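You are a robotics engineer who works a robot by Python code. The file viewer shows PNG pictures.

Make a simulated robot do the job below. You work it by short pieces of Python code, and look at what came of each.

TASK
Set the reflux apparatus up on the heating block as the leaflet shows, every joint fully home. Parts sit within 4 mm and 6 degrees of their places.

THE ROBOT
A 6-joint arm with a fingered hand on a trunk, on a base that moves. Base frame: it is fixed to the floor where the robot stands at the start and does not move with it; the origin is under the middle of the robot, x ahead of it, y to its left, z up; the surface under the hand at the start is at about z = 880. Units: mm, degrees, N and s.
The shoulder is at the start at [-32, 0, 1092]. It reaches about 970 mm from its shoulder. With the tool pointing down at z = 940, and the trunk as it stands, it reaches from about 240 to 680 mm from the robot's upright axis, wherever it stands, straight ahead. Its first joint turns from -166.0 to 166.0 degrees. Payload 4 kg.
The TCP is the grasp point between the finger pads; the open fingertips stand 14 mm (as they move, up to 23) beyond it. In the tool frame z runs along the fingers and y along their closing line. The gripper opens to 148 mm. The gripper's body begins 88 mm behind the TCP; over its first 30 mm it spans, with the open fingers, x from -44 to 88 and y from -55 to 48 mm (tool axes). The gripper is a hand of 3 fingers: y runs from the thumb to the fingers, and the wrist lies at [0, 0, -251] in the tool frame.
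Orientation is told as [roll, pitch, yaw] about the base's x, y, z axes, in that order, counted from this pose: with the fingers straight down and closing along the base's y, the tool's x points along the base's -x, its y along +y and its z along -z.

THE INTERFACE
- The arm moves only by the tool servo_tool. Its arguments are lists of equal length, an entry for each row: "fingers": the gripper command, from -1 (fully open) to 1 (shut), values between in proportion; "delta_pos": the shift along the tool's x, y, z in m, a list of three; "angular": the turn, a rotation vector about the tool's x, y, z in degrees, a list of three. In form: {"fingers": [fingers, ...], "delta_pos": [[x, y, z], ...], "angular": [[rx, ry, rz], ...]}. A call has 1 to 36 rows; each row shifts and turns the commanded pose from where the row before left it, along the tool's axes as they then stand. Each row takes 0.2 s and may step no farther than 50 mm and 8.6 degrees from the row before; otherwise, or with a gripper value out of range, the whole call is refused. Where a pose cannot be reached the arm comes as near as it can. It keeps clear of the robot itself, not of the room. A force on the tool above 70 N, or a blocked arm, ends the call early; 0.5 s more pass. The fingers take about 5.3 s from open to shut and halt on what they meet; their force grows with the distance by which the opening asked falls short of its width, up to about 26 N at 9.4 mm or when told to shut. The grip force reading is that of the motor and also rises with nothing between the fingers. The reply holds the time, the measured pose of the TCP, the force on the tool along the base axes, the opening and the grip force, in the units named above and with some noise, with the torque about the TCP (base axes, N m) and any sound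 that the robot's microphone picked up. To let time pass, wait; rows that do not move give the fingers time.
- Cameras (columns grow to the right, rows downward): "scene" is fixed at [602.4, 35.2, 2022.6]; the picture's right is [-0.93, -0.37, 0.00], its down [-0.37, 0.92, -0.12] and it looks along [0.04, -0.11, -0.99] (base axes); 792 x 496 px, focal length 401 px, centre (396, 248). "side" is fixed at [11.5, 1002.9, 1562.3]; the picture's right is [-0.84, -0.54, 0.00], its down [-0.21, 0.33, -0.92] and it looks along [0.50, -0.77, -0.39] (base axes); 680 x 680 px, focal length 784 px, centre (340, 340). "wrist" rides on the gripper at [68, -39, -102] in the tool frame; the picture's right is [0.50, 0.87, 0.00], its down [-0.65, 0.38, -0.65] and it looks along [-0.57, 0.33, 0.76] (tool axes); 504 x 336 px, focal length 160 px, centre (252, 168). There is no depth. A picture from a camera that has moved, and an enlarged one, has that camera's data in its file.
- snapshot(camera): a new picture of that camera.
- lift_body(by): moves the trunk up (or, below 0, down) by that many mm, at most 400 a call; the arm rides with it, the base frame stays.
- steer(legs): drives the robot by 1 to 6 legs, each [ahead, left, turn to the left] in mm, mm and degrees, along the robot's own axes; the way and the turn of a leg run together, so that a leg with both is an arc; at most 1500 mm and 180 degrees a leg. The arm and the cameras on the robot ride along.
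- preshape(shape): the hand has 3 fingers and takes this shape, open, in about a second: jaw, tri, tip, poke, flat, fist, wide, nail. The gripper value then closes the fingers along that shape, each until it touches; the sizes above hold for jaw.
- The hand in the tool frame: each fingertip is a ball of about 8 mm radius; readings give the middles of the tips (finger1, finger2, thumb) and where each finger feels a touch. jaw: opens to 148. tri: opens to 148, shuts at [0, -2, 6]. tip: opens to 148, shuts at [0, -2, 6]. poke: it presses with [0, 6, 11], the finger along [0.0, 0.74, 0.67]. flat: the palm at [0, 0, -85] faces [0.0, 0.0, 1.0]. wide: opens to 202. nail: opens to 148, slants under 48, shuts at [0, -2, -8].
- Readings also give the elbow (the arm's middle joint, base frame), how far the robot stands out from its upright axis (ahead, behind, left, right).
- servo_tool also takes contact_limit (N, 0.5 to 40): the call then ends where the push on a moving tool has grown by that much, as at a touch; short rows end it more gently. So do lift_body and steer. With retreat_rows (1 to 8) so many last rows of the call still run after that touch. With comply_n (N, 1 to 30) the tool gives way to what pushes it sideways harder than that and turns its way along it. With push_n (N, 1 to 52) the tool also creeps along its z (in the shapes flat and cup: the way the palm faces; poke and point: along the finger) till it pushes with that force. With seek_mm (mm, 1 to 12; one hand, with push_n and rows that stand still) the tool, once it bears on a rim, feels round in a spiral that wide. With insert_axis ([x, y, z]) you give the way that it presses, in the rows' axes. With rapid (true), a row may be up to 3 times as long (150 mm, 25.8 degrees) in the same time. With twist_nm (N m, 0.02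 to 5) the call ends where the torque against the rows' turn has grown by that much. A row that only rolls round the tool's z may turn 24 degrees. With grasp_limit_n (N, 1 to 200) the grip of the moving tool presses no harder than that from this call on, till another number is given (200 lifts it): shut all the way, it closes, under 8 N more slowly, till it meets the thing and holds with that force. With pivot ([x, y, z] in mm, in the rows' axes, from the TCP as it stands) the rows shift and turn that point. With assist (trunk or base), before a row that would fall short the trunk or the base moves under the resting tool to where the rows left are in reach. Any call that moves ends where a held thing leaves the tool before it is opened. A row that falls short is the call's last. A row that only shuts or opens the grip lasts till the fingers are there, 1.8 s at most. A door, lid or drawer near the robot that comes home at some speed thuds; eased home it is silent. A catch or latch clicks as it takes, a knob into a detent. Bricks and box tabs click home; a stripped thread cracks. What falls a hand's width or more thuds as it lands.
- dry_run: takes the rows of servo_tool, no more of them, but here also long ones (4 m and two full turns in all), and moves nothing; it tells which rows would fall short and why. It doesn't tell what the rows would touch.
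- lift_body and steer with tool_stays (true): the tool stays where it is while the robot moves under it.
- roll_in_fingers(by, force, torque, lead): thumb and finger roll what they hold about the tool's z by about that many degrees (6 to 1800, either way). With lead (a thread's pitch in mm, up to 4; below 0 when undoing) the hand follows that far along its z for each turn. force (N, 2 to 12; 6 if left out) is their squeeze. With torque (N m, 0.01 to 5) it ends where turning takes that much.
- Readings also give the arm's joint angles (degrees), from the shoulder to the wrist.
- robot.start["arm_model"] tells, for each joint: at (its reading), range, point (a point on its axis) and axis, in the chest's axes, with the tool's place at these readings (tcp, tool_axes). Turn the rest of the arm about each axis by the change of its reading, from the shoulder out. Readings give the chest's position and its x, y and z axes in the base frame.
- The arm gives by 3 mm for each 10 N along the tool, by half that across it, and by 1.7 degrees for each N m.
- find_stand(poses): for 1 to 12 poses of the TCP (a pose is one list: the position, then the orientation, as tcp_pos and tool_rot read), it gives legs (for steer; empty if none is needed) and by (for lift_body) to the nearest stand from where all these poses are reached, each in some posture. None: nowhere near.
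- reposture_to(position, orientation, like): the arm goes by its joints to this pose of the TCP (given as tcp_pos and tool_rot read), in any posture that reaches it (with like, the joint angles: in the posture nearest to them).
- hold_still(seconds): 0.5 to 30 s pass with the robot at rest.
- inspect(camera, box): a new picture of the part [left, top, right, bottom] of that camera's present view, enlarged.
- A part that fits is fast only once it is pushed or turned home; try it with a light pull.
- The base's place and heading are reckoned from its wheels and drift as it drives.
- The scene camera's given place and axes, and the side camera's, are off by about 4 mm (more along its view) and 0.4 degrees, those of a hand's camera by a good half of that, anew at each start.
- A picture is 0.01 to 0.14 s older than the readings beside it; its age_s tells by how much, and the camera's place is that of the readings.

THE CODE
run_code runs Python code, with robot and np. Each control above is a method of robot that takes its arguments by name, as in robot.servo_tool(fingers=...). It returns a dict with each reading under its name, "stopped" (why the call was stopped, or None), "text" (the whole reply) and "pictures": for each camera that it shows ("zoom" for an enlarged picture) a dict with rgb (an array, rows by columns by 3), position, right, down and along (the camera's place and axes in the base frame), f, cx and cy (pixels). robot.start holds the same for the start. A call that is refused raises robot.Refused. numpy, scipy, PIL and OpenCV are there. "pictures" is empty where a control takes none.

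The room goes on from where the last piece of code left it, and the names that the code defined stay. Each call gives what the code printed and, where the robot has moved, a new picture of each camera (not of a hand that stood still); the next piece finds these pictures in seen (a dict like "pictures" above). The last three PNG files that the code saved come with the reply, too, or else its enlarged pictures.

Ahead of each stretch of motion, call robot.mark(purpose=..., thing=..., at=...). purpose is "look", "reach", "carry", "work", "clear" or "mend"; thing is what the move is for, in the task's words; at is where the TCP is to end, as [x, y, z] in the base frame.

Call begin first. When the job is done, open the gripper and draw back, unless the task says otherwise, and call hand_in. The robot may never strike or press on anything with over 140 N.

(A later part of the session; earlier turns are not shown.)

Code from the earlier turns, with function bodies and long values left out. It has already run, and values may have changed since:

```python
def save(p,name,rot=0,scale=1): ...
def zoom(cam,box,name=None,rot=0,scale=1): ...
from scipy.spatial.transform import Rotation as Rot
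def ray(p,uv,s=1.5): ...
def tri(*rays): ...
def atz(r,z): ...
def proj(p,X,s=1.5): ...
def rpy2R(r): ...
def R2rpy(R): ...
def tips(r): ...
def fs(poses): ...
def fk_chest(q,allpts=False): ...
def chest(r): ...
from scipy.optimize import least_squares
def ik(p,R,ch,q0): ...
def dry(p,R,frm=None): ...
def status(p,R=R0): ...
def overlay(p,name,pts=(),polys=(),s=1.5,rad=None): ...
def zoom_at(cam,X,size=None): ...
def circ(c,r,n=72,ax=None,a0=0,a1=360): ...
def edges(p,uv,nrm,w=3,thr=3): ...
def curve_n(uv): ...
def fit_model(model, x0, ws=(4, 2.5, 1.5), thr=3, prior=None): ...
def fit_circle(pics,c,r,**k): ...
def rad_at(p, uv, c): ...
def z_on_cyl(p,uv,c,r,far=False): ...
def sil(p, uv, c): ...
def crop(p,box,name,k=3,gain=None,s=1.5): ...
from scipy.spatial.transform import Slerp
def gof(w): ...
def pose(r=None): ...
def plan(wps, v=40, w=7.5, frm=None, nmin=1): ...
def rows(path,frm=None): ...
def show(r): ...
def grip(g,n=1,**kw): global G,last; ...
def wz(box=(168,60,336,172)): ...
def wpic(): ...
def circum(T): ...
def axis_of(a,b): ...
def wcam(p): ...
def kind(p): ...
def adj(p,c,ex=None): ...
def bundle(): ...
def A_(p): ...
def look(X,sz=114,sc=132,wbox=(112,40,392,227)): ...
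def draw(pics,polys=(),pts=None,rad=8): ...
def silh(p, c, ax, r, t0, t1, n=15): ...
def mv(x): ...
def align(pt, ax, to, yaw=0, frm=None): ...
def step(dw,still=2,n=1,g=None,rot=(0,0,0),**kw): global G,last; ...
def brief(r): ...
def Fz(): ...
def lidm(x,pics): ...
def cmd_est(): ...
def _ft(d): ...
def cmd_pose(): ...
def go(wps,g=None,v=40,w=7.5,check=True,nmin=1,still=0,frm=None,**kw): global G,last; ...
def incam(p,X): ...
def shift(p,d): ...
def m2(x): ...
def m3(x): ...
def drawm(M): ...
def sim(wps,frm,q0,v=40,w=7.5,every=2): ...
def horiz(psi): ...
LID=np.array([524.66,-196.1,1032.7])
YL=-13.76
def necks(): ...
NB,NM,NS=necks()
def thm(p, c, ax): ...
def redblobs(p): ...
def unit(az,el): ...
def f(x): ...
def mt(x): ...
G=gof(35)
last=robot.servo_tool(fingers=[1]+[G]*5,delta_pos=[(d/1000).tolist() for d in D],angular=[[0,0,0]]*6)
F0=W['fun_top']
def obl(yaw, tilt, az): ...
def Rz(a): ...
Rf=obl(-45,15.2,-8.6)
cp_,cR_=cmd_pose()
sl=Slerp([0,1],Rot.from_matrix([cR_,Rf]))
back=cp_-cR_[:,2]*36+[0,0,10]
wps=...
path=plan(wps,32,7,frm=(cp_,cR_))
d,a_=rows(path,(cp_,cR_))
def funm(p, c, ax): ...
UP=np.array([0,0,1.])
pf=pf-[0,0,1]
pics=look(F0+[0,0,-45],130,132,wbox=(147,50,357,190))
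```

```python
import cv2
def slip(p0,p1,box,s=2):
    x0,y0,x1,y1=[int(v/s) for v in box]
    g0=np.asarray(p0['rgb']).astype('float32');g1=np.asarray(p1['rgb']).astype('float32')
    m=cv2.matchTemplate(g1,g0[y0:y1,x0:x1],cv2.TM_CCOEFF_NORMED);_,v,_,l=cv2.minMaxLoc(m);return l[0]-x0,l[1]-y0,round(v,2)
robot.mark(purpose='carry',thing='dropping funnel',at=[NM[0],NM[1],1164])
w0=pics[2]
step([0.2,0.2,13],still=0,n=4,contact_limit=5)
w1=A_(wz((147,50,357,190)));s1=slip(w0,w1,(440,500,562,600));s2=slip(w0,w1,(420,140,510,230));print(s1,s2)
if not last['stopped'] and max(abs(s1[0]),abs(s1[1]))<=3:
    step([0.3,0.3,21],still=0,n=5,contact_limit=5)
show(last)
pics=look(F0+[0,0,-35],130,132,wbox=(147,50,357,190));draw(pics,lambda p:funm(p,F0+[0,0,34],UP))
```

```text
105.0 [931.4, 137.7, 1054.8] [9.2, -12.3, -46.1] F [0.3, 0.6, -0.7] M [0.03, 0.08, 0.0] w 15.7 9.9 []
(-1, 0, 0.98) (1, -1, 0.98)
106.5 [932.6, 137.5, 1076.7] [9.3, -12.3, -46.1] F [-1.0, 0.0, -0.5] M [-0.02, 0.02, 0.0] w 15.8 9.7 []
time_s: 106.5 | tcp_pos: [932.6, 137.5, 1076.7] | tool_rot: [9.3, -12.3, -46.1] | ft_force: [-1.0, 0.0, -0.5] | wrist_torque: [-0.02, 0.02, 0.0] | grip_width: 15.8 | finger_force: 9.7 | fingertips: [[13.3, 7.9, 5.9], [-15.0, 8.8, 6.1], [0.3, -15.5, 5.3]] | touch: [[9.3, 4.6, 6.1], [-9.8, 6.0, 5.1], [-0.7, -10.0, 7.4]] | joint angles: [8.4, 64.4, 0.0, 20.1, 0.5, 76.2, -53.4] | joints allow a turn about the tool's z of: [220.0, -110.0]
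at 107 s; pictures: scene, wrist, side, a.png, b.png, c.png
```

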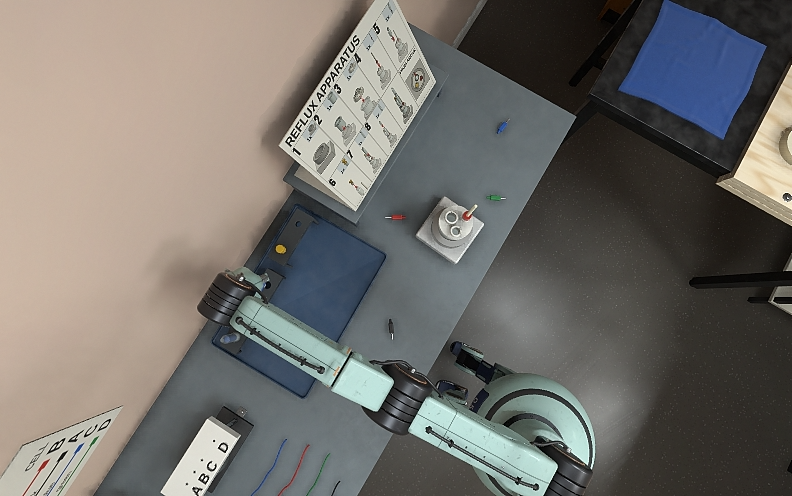

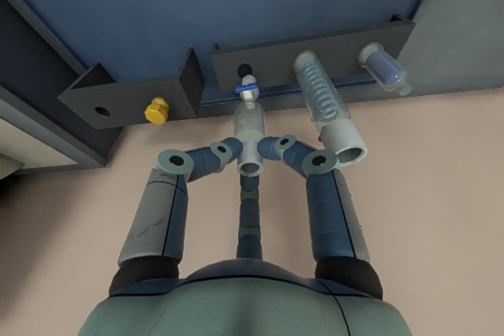

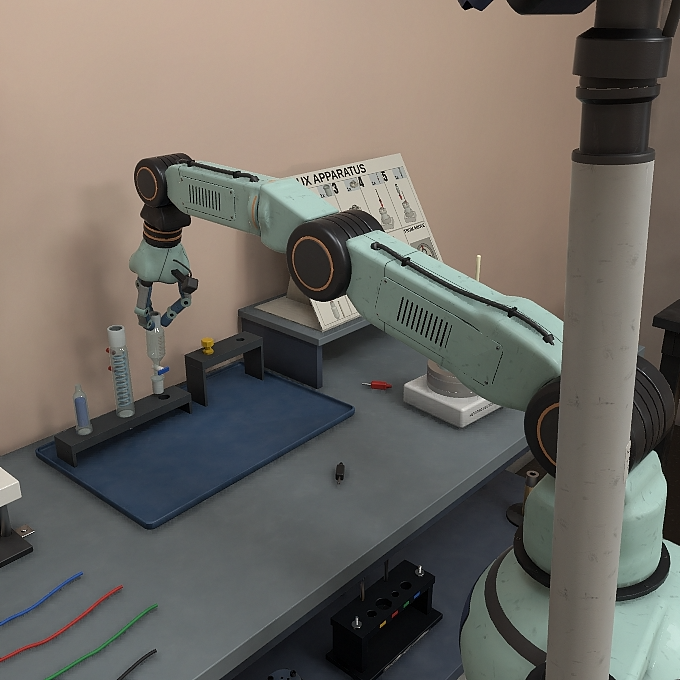

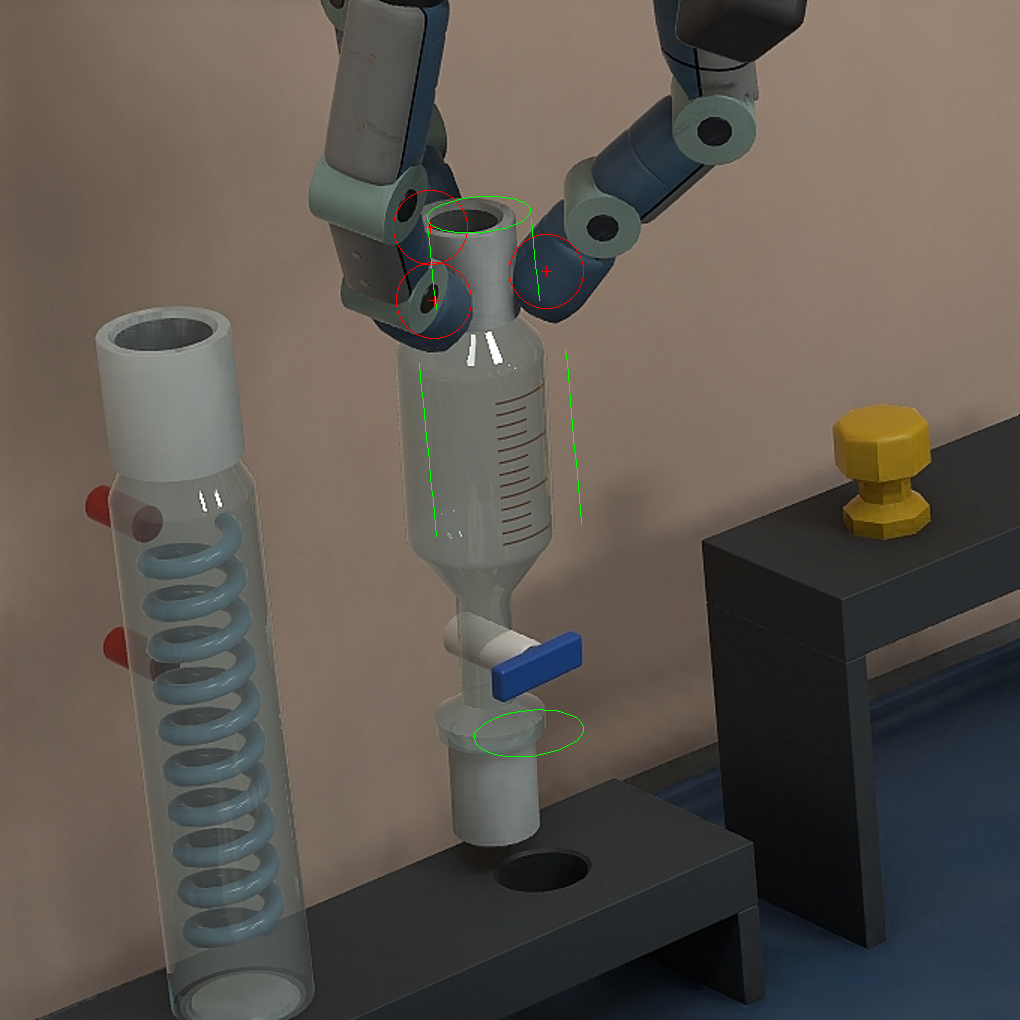

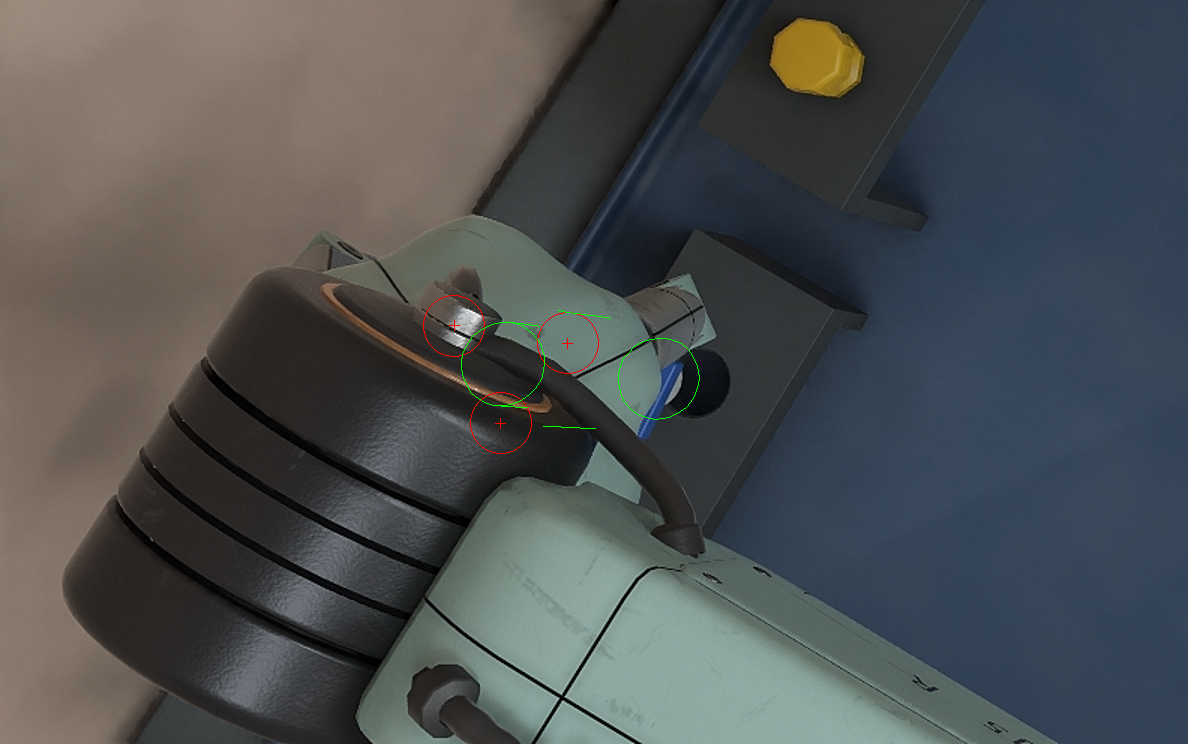

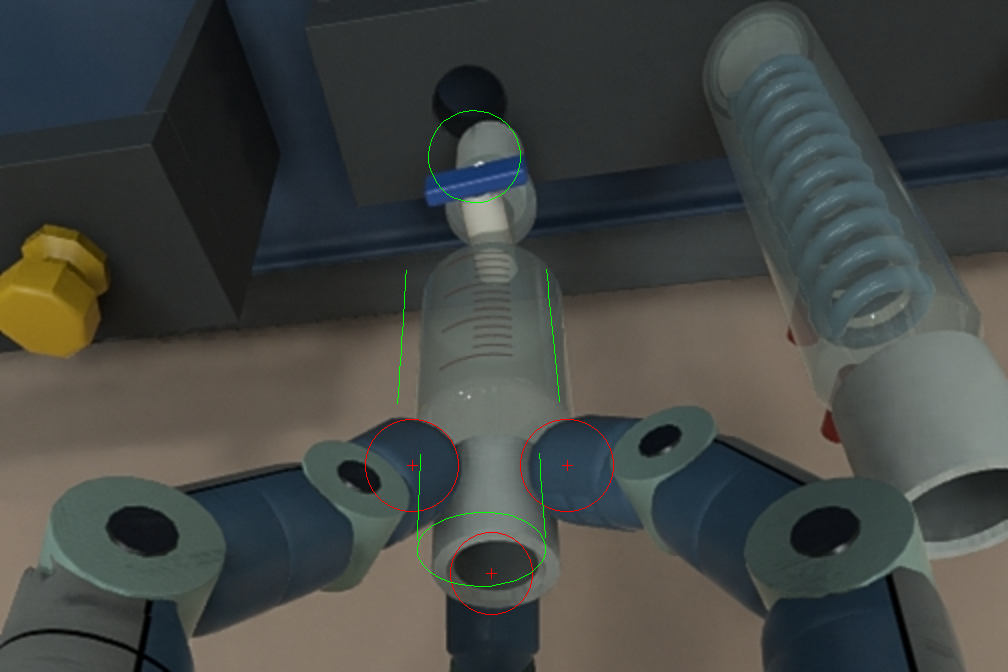

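```python
a,b,w=pics
hole=np.r_[F0[:2],926.1]
def f(x):
    c=x[:3];ax=axis_of(*x[3:5]);ws=shift(w,x[5:8]);L=x[8]
    return np.concatenate([proj(a,c)-(470,217),proj(a,c-L*ax)-(496,827),(proj(ws,c,2)-(497,568))/1.5,(proj(ws,c-L*ax,2)-(490,153))/2,(proj(ws,hole,2)-(470,101))/1.5,x[5:8]/2])
s=least_squares(f,np.r_[F0+[0,0,34],0,0,0,0,0,147]);print(s.x,s.fun)
def mf(x):
    a,b,w=pics;c=x[:3];ax=axis_of(*x[3:5]);ws=shift(w,x[5:8]);o=[]
    for p in (a,ws): o+=[(p,circ(c,10.8,40,ax=ax))]+[(p,L) for L in silh(p,c,ax,15.5,-74,-36)]
    o+=[(a,L) for L in silh(a,c,ax,9.3,-143,-128,8)]+[(a,circ(c-x[8]*ax,8.9,16,ax=ax,a0=70,a1=200)),(ws,circ(c-x[8]*ax,9.1,16,ax=ax,a0=100,a1=230))]
    return o
x,e,n=fit_model(lambda x:mf(x)+[(shift(w,x[5:8]),circ(hole,10.4,20,a0=80,a1=290))],s.x,ws=(3,2,1.5),prior=lambda x:x[5:8]/2);print(x,e,n)
LF=x[8];ax=axis_of(*x[3:5]);cp_,cR_=cmd_pose();hb,hu=cR_.T@(x[:3]-LF*ax-cp_),cR_.T@ax
p1,Q1=align(x[:3]-LF*ax,ax,NM+[0,0,14],yaw=-6.3,frm=(cp_,cR_));print(p1,R2rpy(Q1))
sl=Slerp([0,1],Rot.from_matrix([cR_,Q1]))
wps=[(cp_+[-35,2,30],cR_),([720,0,1200],sl(.6).as_matrix()),(p1+[28,30,22],Q1),(p1,Q1)]
if e<.6 and abs(LF-147)<3:
    go(wps,v=24,frm=(cp_,cR_))
    cp_,cR_=cmd_pose();ax=cR_@hu;c=cp_+cR_@hb+LF*ax
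    pics=look(NM+[0,0,70],150,132,wbox=(147,45,357,185));draw(pics,lambda p:funm(p,c,ax)+[L for q,L in lidm(np.r_[LID,YL,0,0],[p])],[])
else: drawm(mf(x))
```

```text
[ 930.42  140.02 1084.62   -4.54    0.49    0.11    0.86   -3.58  150.33] [-0.21 -0.27 -0.02 -0.   -0.14 -0.37 -0.03 -0.02  0.35  0.33  0.05  0.43 -1.79]
[ 933.42  139.21 1083.49   -3.2     0.03   -1.41    1.39   -2.45  148.75] 0.28006736397702553 195
[ 515.37 -172.68 1202.66] [  6.85  -9.92 -51.86]
time_s: 112.2 | tcp_pos: [515.3, -173.9, 1202.1] | tool_rot: [6.9, -9.7, -51.9] | ft_force: [-0.2, -0.3, -0.4] | wrist_torque: [-0.01, 0.01, 0.02] | grip_width: 15.8 | finger_force: 7.3 | fingertips: [[13.3, 7.9, 5.9], [-15.0, 8.2, 6.1], [0.3, -15.5, 5.3]] | touch: [[10.2, 5.6, 6.3], [-10.1, 5.6, 5.3], [0.0, -9.7, 7.1]] | joint angles: [55.7, 17.9, 0.0, 86.1, 11.8, 65.0, -98.3] | joints allow a turn about the tool's z of: [270.0, -70.0]
at 112 s; pictures: scene, wrist, side, a.png, b.png, c.png
```

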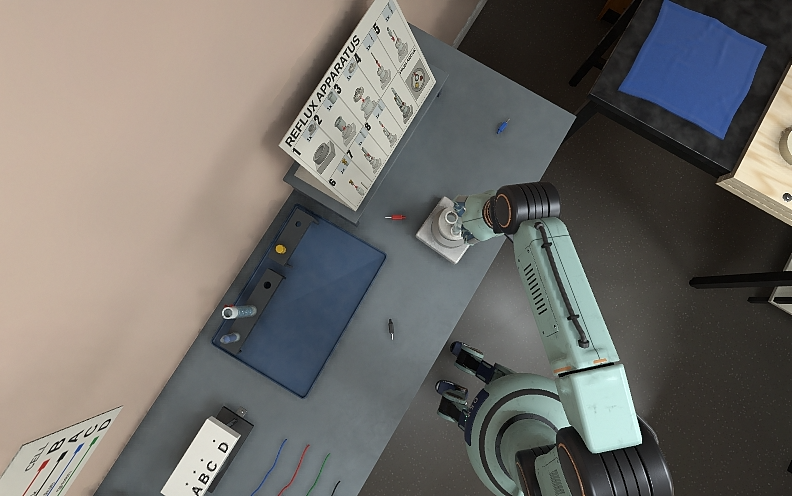

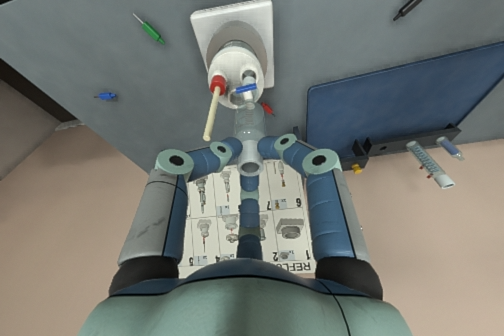

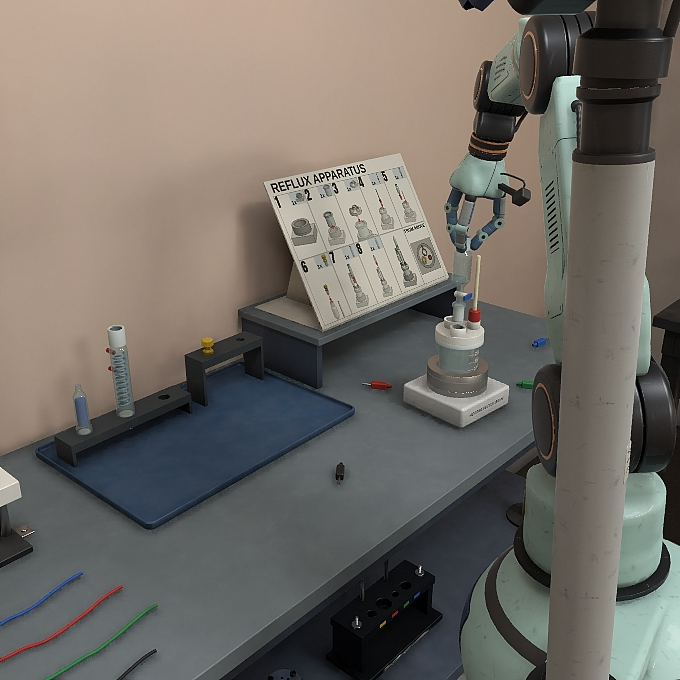

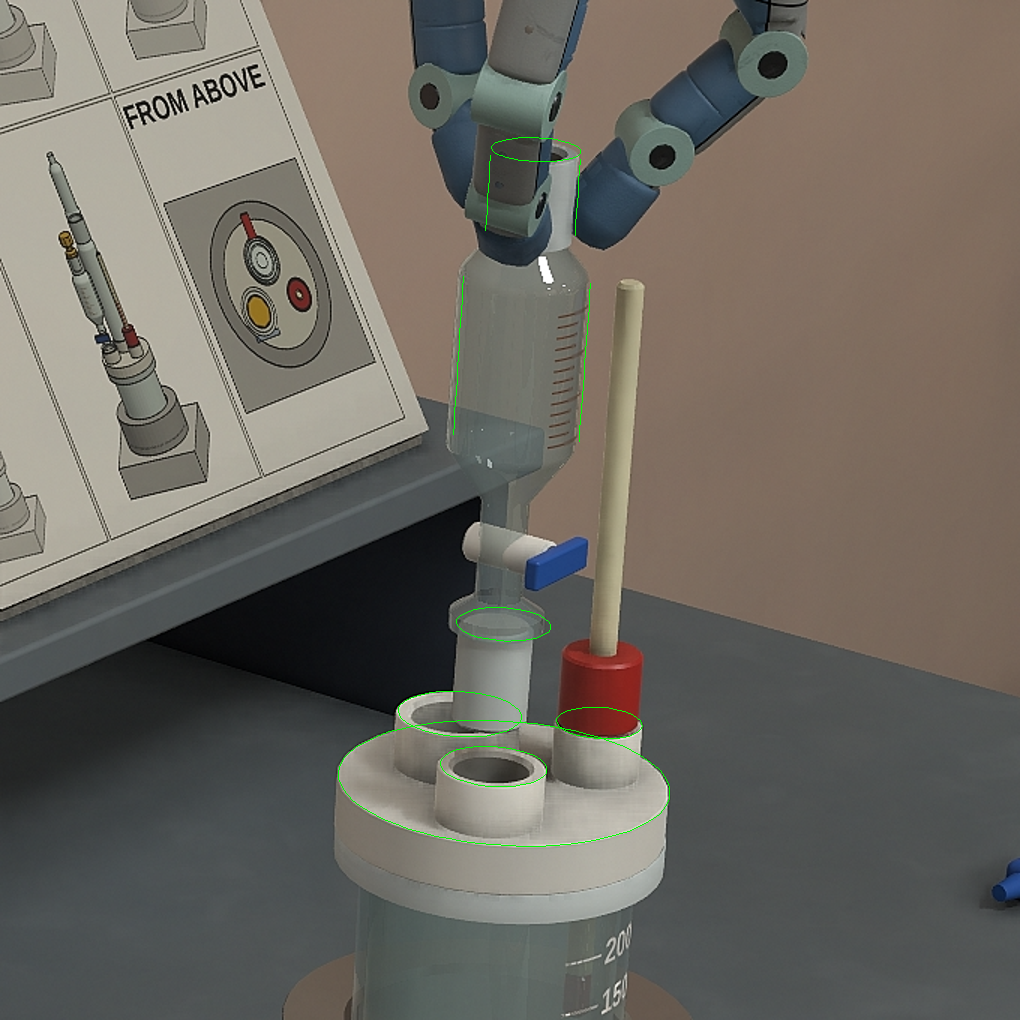

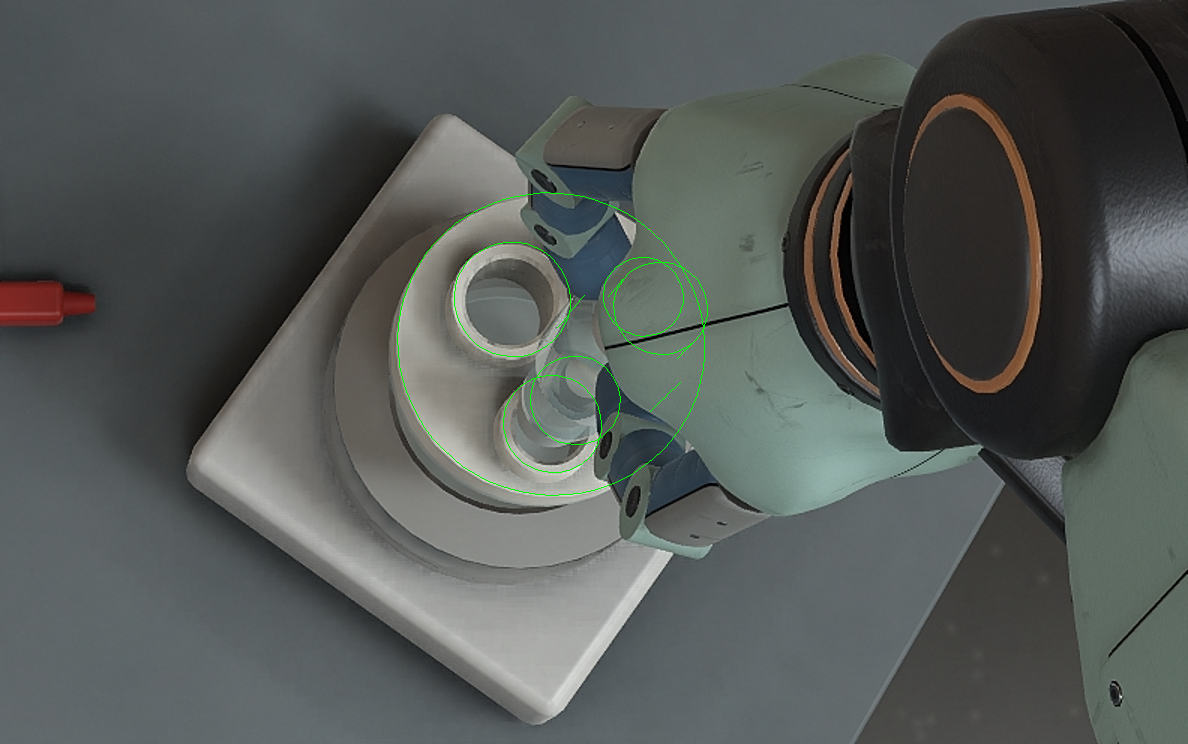

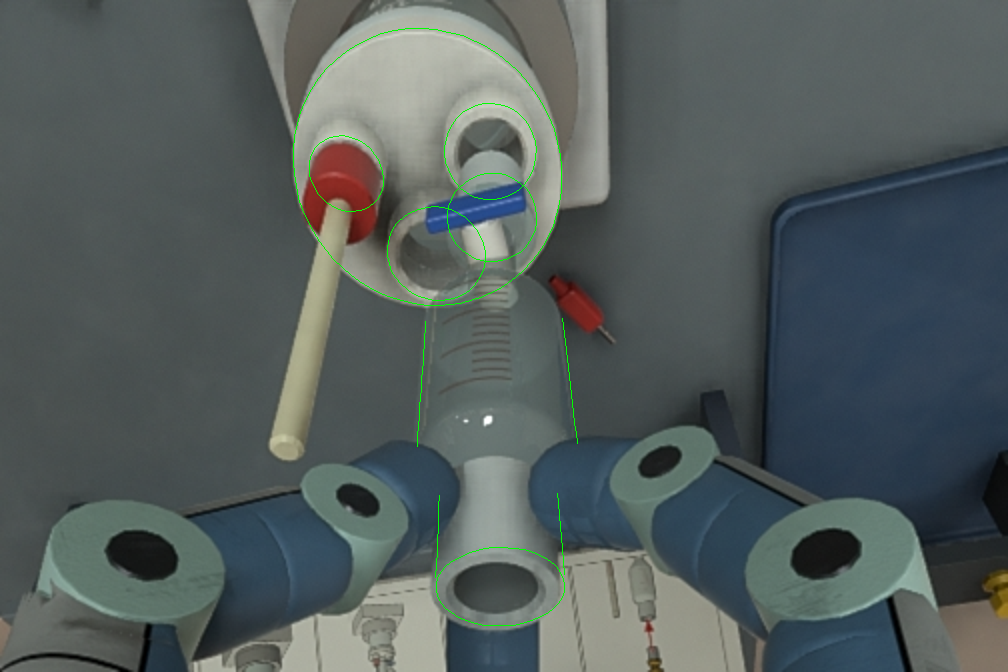

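```python
a,b,w=pics
def fitlid(a,b,k=None):
    x,e,n=fit_model(lambda x:lidm([x[0],x[1],LID[2],x[2],0,0],[a,b]),[LID[0],LID[1],YL],ws=(3,2,1.5));print('lid',x,e,n);return np.r_[x[:2],LID[2]],x[2]
LID,YL=fitlid(a,b);NB,NM,NS=necks();print(NM)
def mf2(x):
    c=x[:3];ax=axis_of(*x[3:5]);ws=shift(w,x[5:8])
    return mf(x)+[(ws,circ(LID,42.85,40,a0=80,a1=260)),(ws,circ(NM,13.53,30,a0=60,a1=270)),(ws,circ(NB,16.05,30,a0=200,a1=370)),(b,circ(c-x[8]*ax,9.1,16,ax=ax,a0=0,a1=130)),(b,circ(c-123.6*ax,11.85,16,ax=ax,a0=0,a1=130))]
x,e,n=fit_model(mf2,np.r_[c+[.8,0,-.3],-.3,0,0,0,0,LF],ws=(4,3,2,1.5),prior=lambda x:x[5:8]/2);print(x,e,n)
ax=axis_of(*x[3:5]);bot=x[:3]-x[8]*ax;print(bot,NM)
drawm(mf2(x))
w2=A_(wz((217,65,277,105)));save(w2,'b.png',scale=2)
def blue_dir(p,z):
    im=np.asarray(p['rgb']).astype(float);m=(im[...,2]>1.55*im[...,1])&(im[...,2]>2.3*im[...,0])&(im[...,2]>85)
    from scipy.ndimage import label,binary_closing
    L,n=label(binary_closing(m,iterations=3));k=np.argmax([(L==i).sum() for i in range(1,n+1)])+1
    vv,uu=np.nonzero(L==k);X=np.array([atz(ray(p,(u+.5,v+.5),1),z)[:2] for u,v in zip(uu,vv)])
    r=cv2.minAreaRect(X.astype('float32'));return r
print(blue_dir(shift(w2,x[5:8]),x[2]-100))
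```

```text
lid [ 524.85 -195.4   -13.95] 0.2566054465446365 269
[ 517.52 -171.22 1046.9 ]
[ 517.82 -172.13 1208.43   -0.68   -0.21   -0.13    0.86   -1.07  148.79] 0.2556290652521266 260
[ 519.57 -171.58 1059.65] [ 517.52 -171.22 1046.9 ]
((501.8913269042969, -169.5561981201172), (24.02479362487793, 6.624403476715088), 82.10478210449219)
at 112 s; pictures: a.png, c.png, b.png
```

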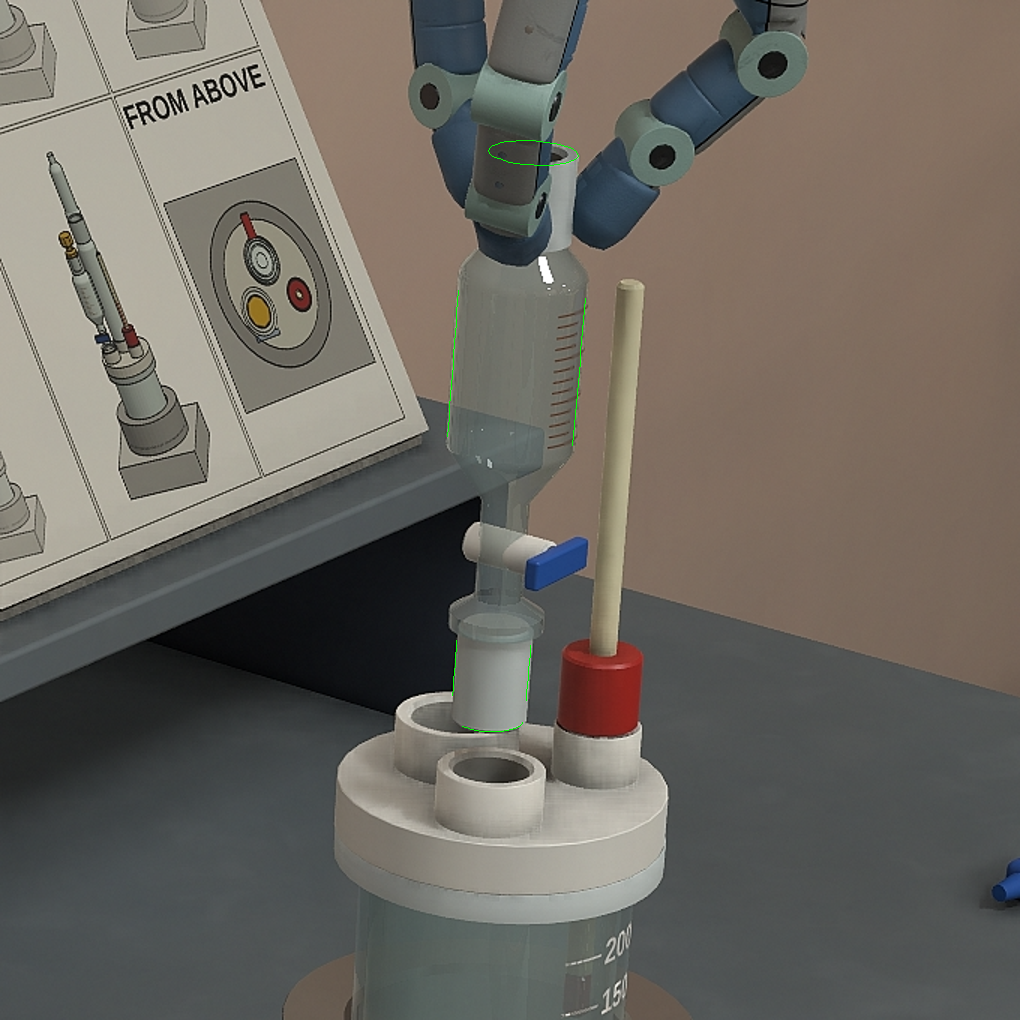

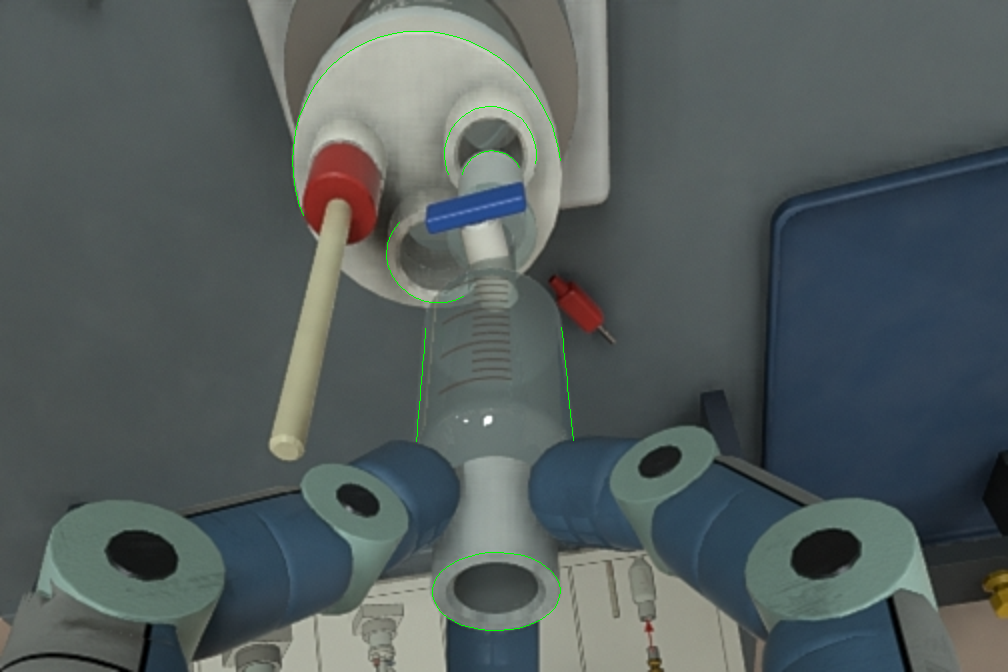

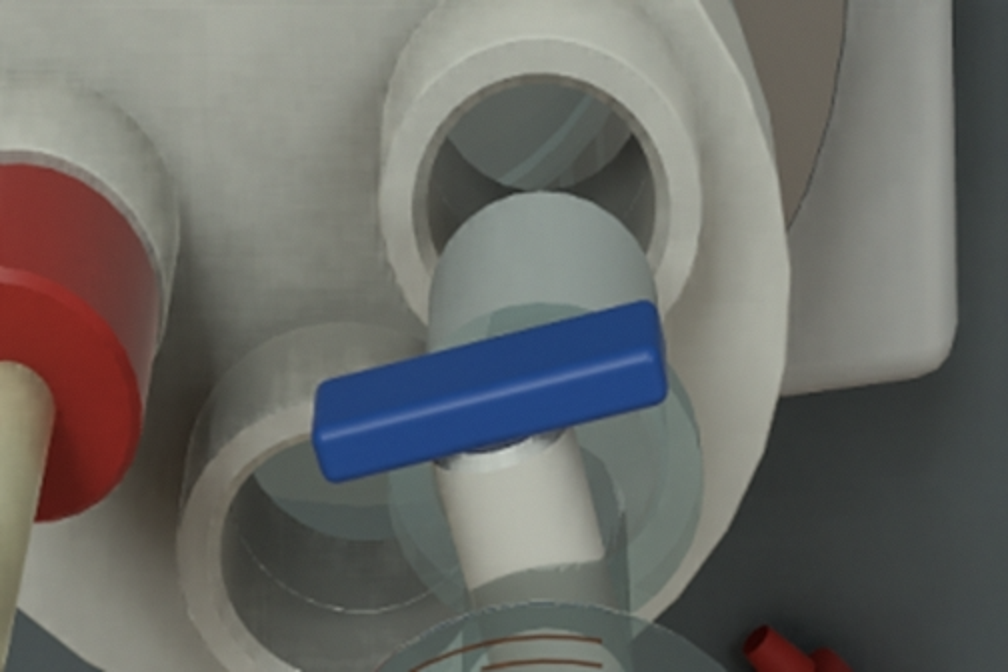

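```python
cp_,cR_=cmd_pose()
p1,Q1=align(bot,ax,NM+[0,0,3],yaw=-6.1,frm=(cp_,cR_))
go([(p1,Q1)],v=4,w=2.5,frm=(cp_,cR_))
pics=look(NM+[0,0,70],130,132,wbox=(168,65,336,177));a,b,w=pics
x,e,n=fit_model(mf2,np.r_[NM+[0,0,3+LF],0,0,0,0,0,LF],ws=(7,5,3,2,1.5),prior=lambda x:np.r_[x[5:8]/2,(x[8]-LF)*5]);print(x,e,n)
ax=axis_of(*x[3:5]);bot=x[:3]-x[8]*ax;print(bot-NM,blue_dir(shift(w,x[5:8]),x[2]-100))
drawm(mf2(x))
```

```text
time_s: 113.4 | tcp_pos: [515.4, -172.7, 1192.7] | tool_rot: [6.3, -9.7, -57.8] | ft_force: [0.9, 0.0, -1.5] | wrist_torque: [-0.03, 0.0, 0.03] | grip_width: 15.9 | finger_force: 7.5 | fingertips: [[13.3, 7.9, 5.9], [-15.0, 8.2, 6.1], [0.3, -15.5, 5.3]] | touch: [[9.4, 5.4, 5.4], [-9.9, 5.9, 5.2], [-0.5, -10.3, 7.4]] | joint angles: [54.7, 17.5, 0.0, 88.1, 10.2, 62.5, -91.1] | joints allow a turn about the tool's z of: [260.0, -80.0]
[ 518.43 -170.73 1198.87   -0.14    0.01    0.03    1.57   -0.34  148.73] 0.2609075918501778 233
[1.28 0.48 3.25] ((502.03570556640625, -166.697265625), (23.480623245239258, 6.290749549865723), 76.3399429321289)
at 113 s; pictures: scene, wrist, side, a.png, b.png, c.png
```

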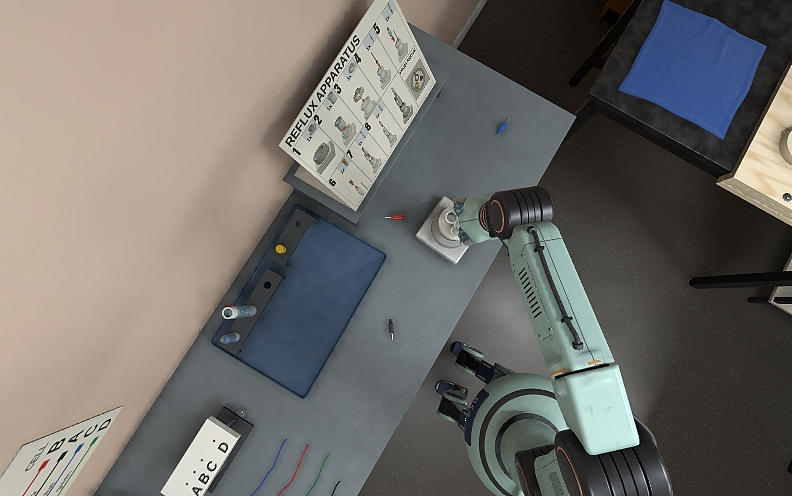

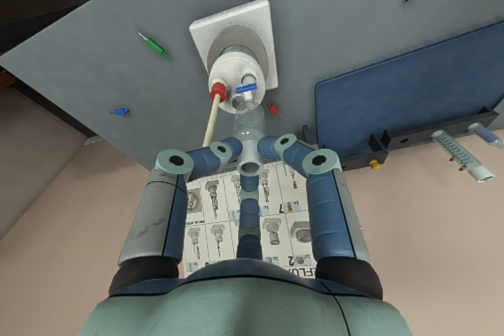

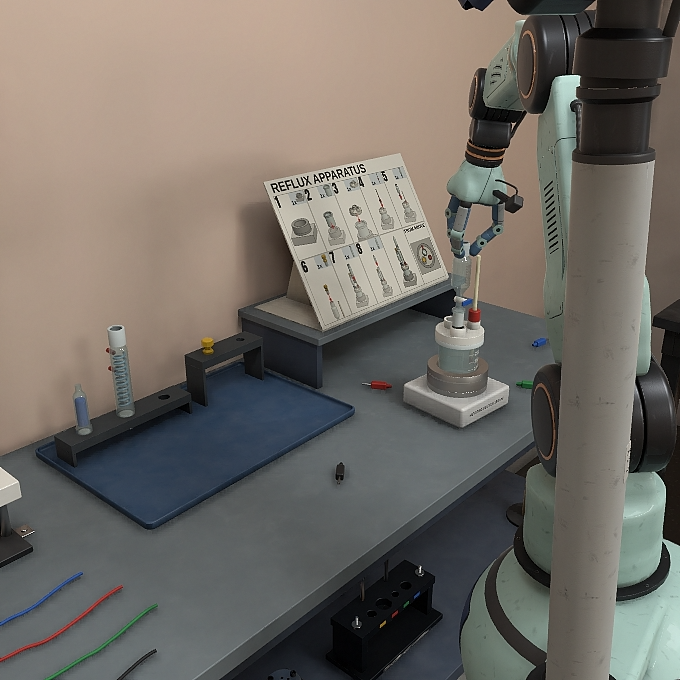

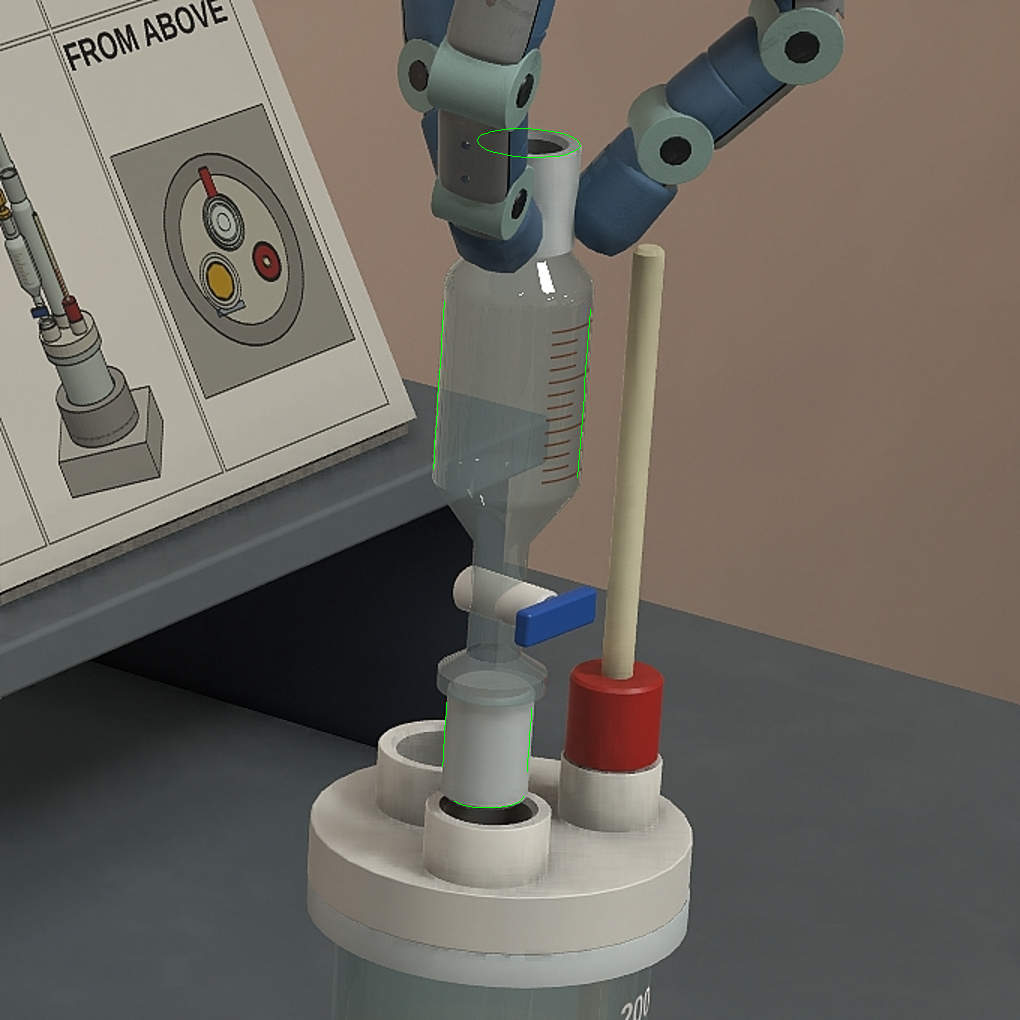

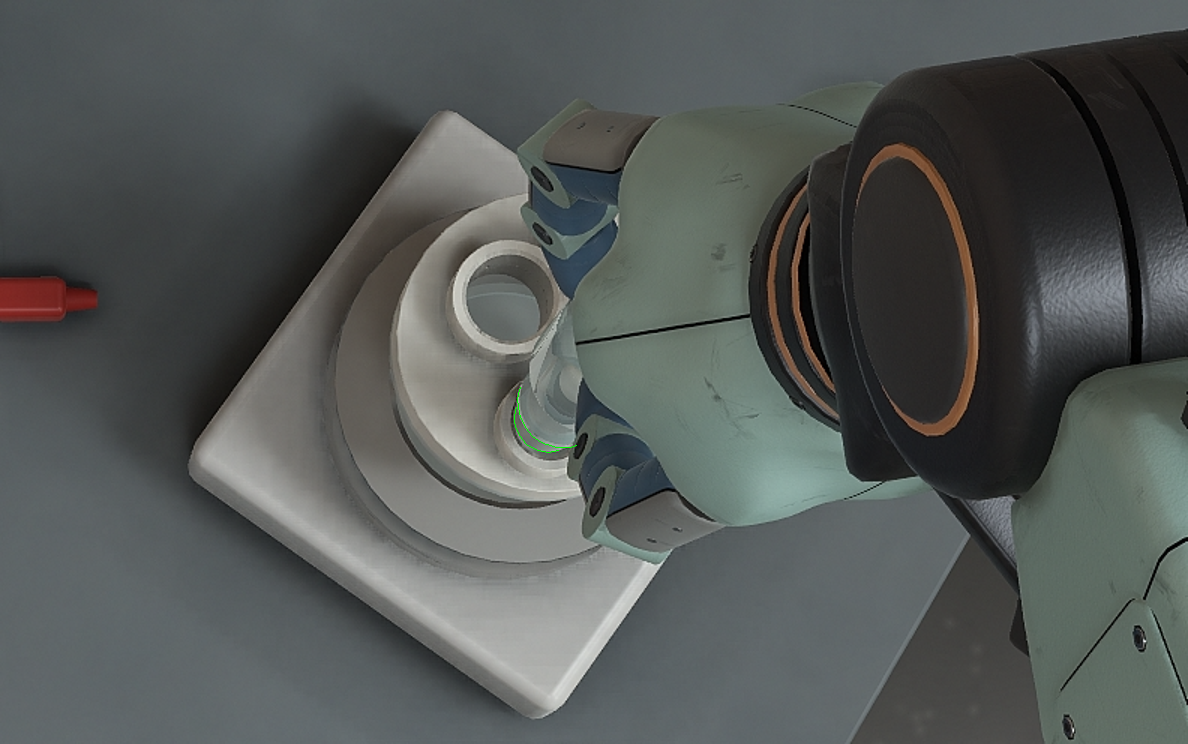

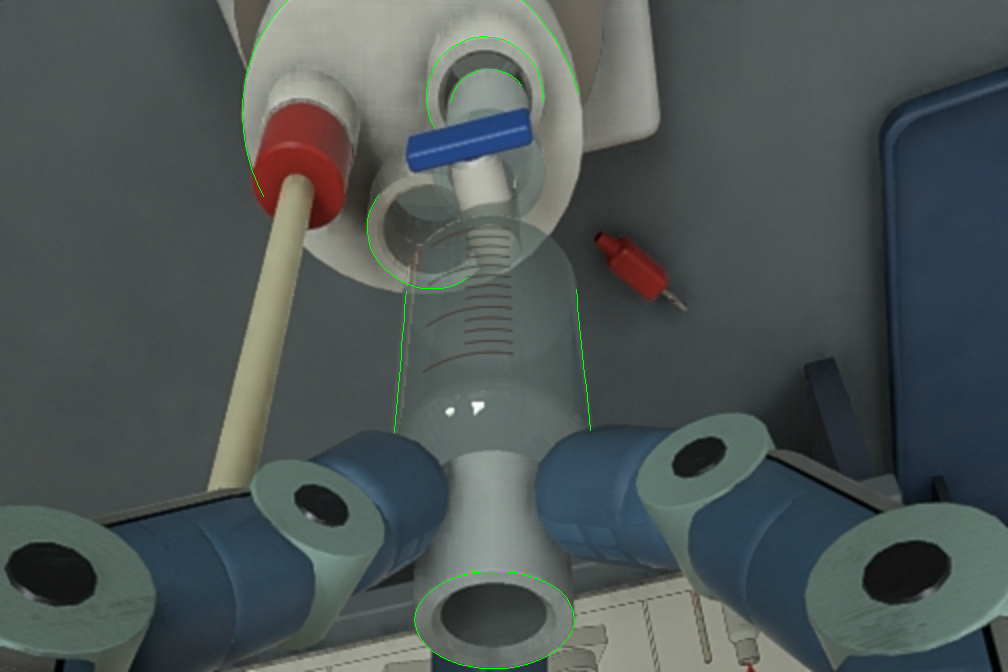

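```python
cp_,cR_=cmd_pose()
go([(cp_+[-1.2,-.5,-2],cR_),(cp_+[-1.1,-.5,-32],cR_)],v=3.5,frm=(cp_,cR_),contact_limit=6)
pics=look(NM+[0,0,60],130,132,wbox=(168,65,336,177));a,b,w=pics
zt=1198.9+last['tcp_pos'][2]-1192.7;print(zt,NM[2]+123.6)
def mf3(x):
    c=x[:3];ax=axis_of(*x[3:5]);ws=shift(w,x[5:8]);o=[]
    for p in (a,ws): o+=[(p,circ(c,10.8,40,ax=ax))]+[(p,L) for L in silh(p,c,ax,15.5,-74,-36)]
    return o+[(ws,circ(LID,42.85,40,a0=80,a1=260))]
x,e,n=fit_model(mf3,np.r_[NM[:2],max(zt,1170.5),0,0,0,0,0],ws=(7,5,3,2,1.5),prior=lambda x:x[5:8]/2);print(x,e,n,blue_dir(shift(w,x[5:8]),x[2]-100))
drawm(mf3(x))
```

```text
time_s: 116.4 | tcp_pos: [513.4, -171.0, 1163.4] | tool_rot: [6.3, -9.7, -57.8] | ft_force: [0.5, -0.2, 1.9] | wrist_torque: [0.01, -0.02, -0.01] | grip_width: 16.3 | finger_force: 10.0 | fingertips: [[13.3, 7.9, 5.9], [-14.4, 9.3, 6.4], [0.3, -15.5, 5.3]] | touch: [[9.2, 5.0, 6.5], [-10.1, 6.0, 4.6], [0.0, -8.8, 6.2]] | joint angles: [54.7, 18.4, 0.0, 91.7, 10.7, 58.0, -92.1] | joints allow a turn about the tool's z of: [260.0, -80.0] | stopped in row 11: the force on the tool changed by as much as was asked; the commanded pose now lies on the row's line, as far along as the tool got
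1169.6000000000001 1170.5016328243723
[ 516.71 -169.82 1171.33   -0.11    0.06   -0.62    1.98    0.12] 0.23733636840871938 133 ((500.3218078613281, -166.35731506347656), (23.411540985107422, 6.3593268394470215), 76.56332397460938)
at 116 s; pictures: scene, wrist, side, a.png, b.png, c.png
```

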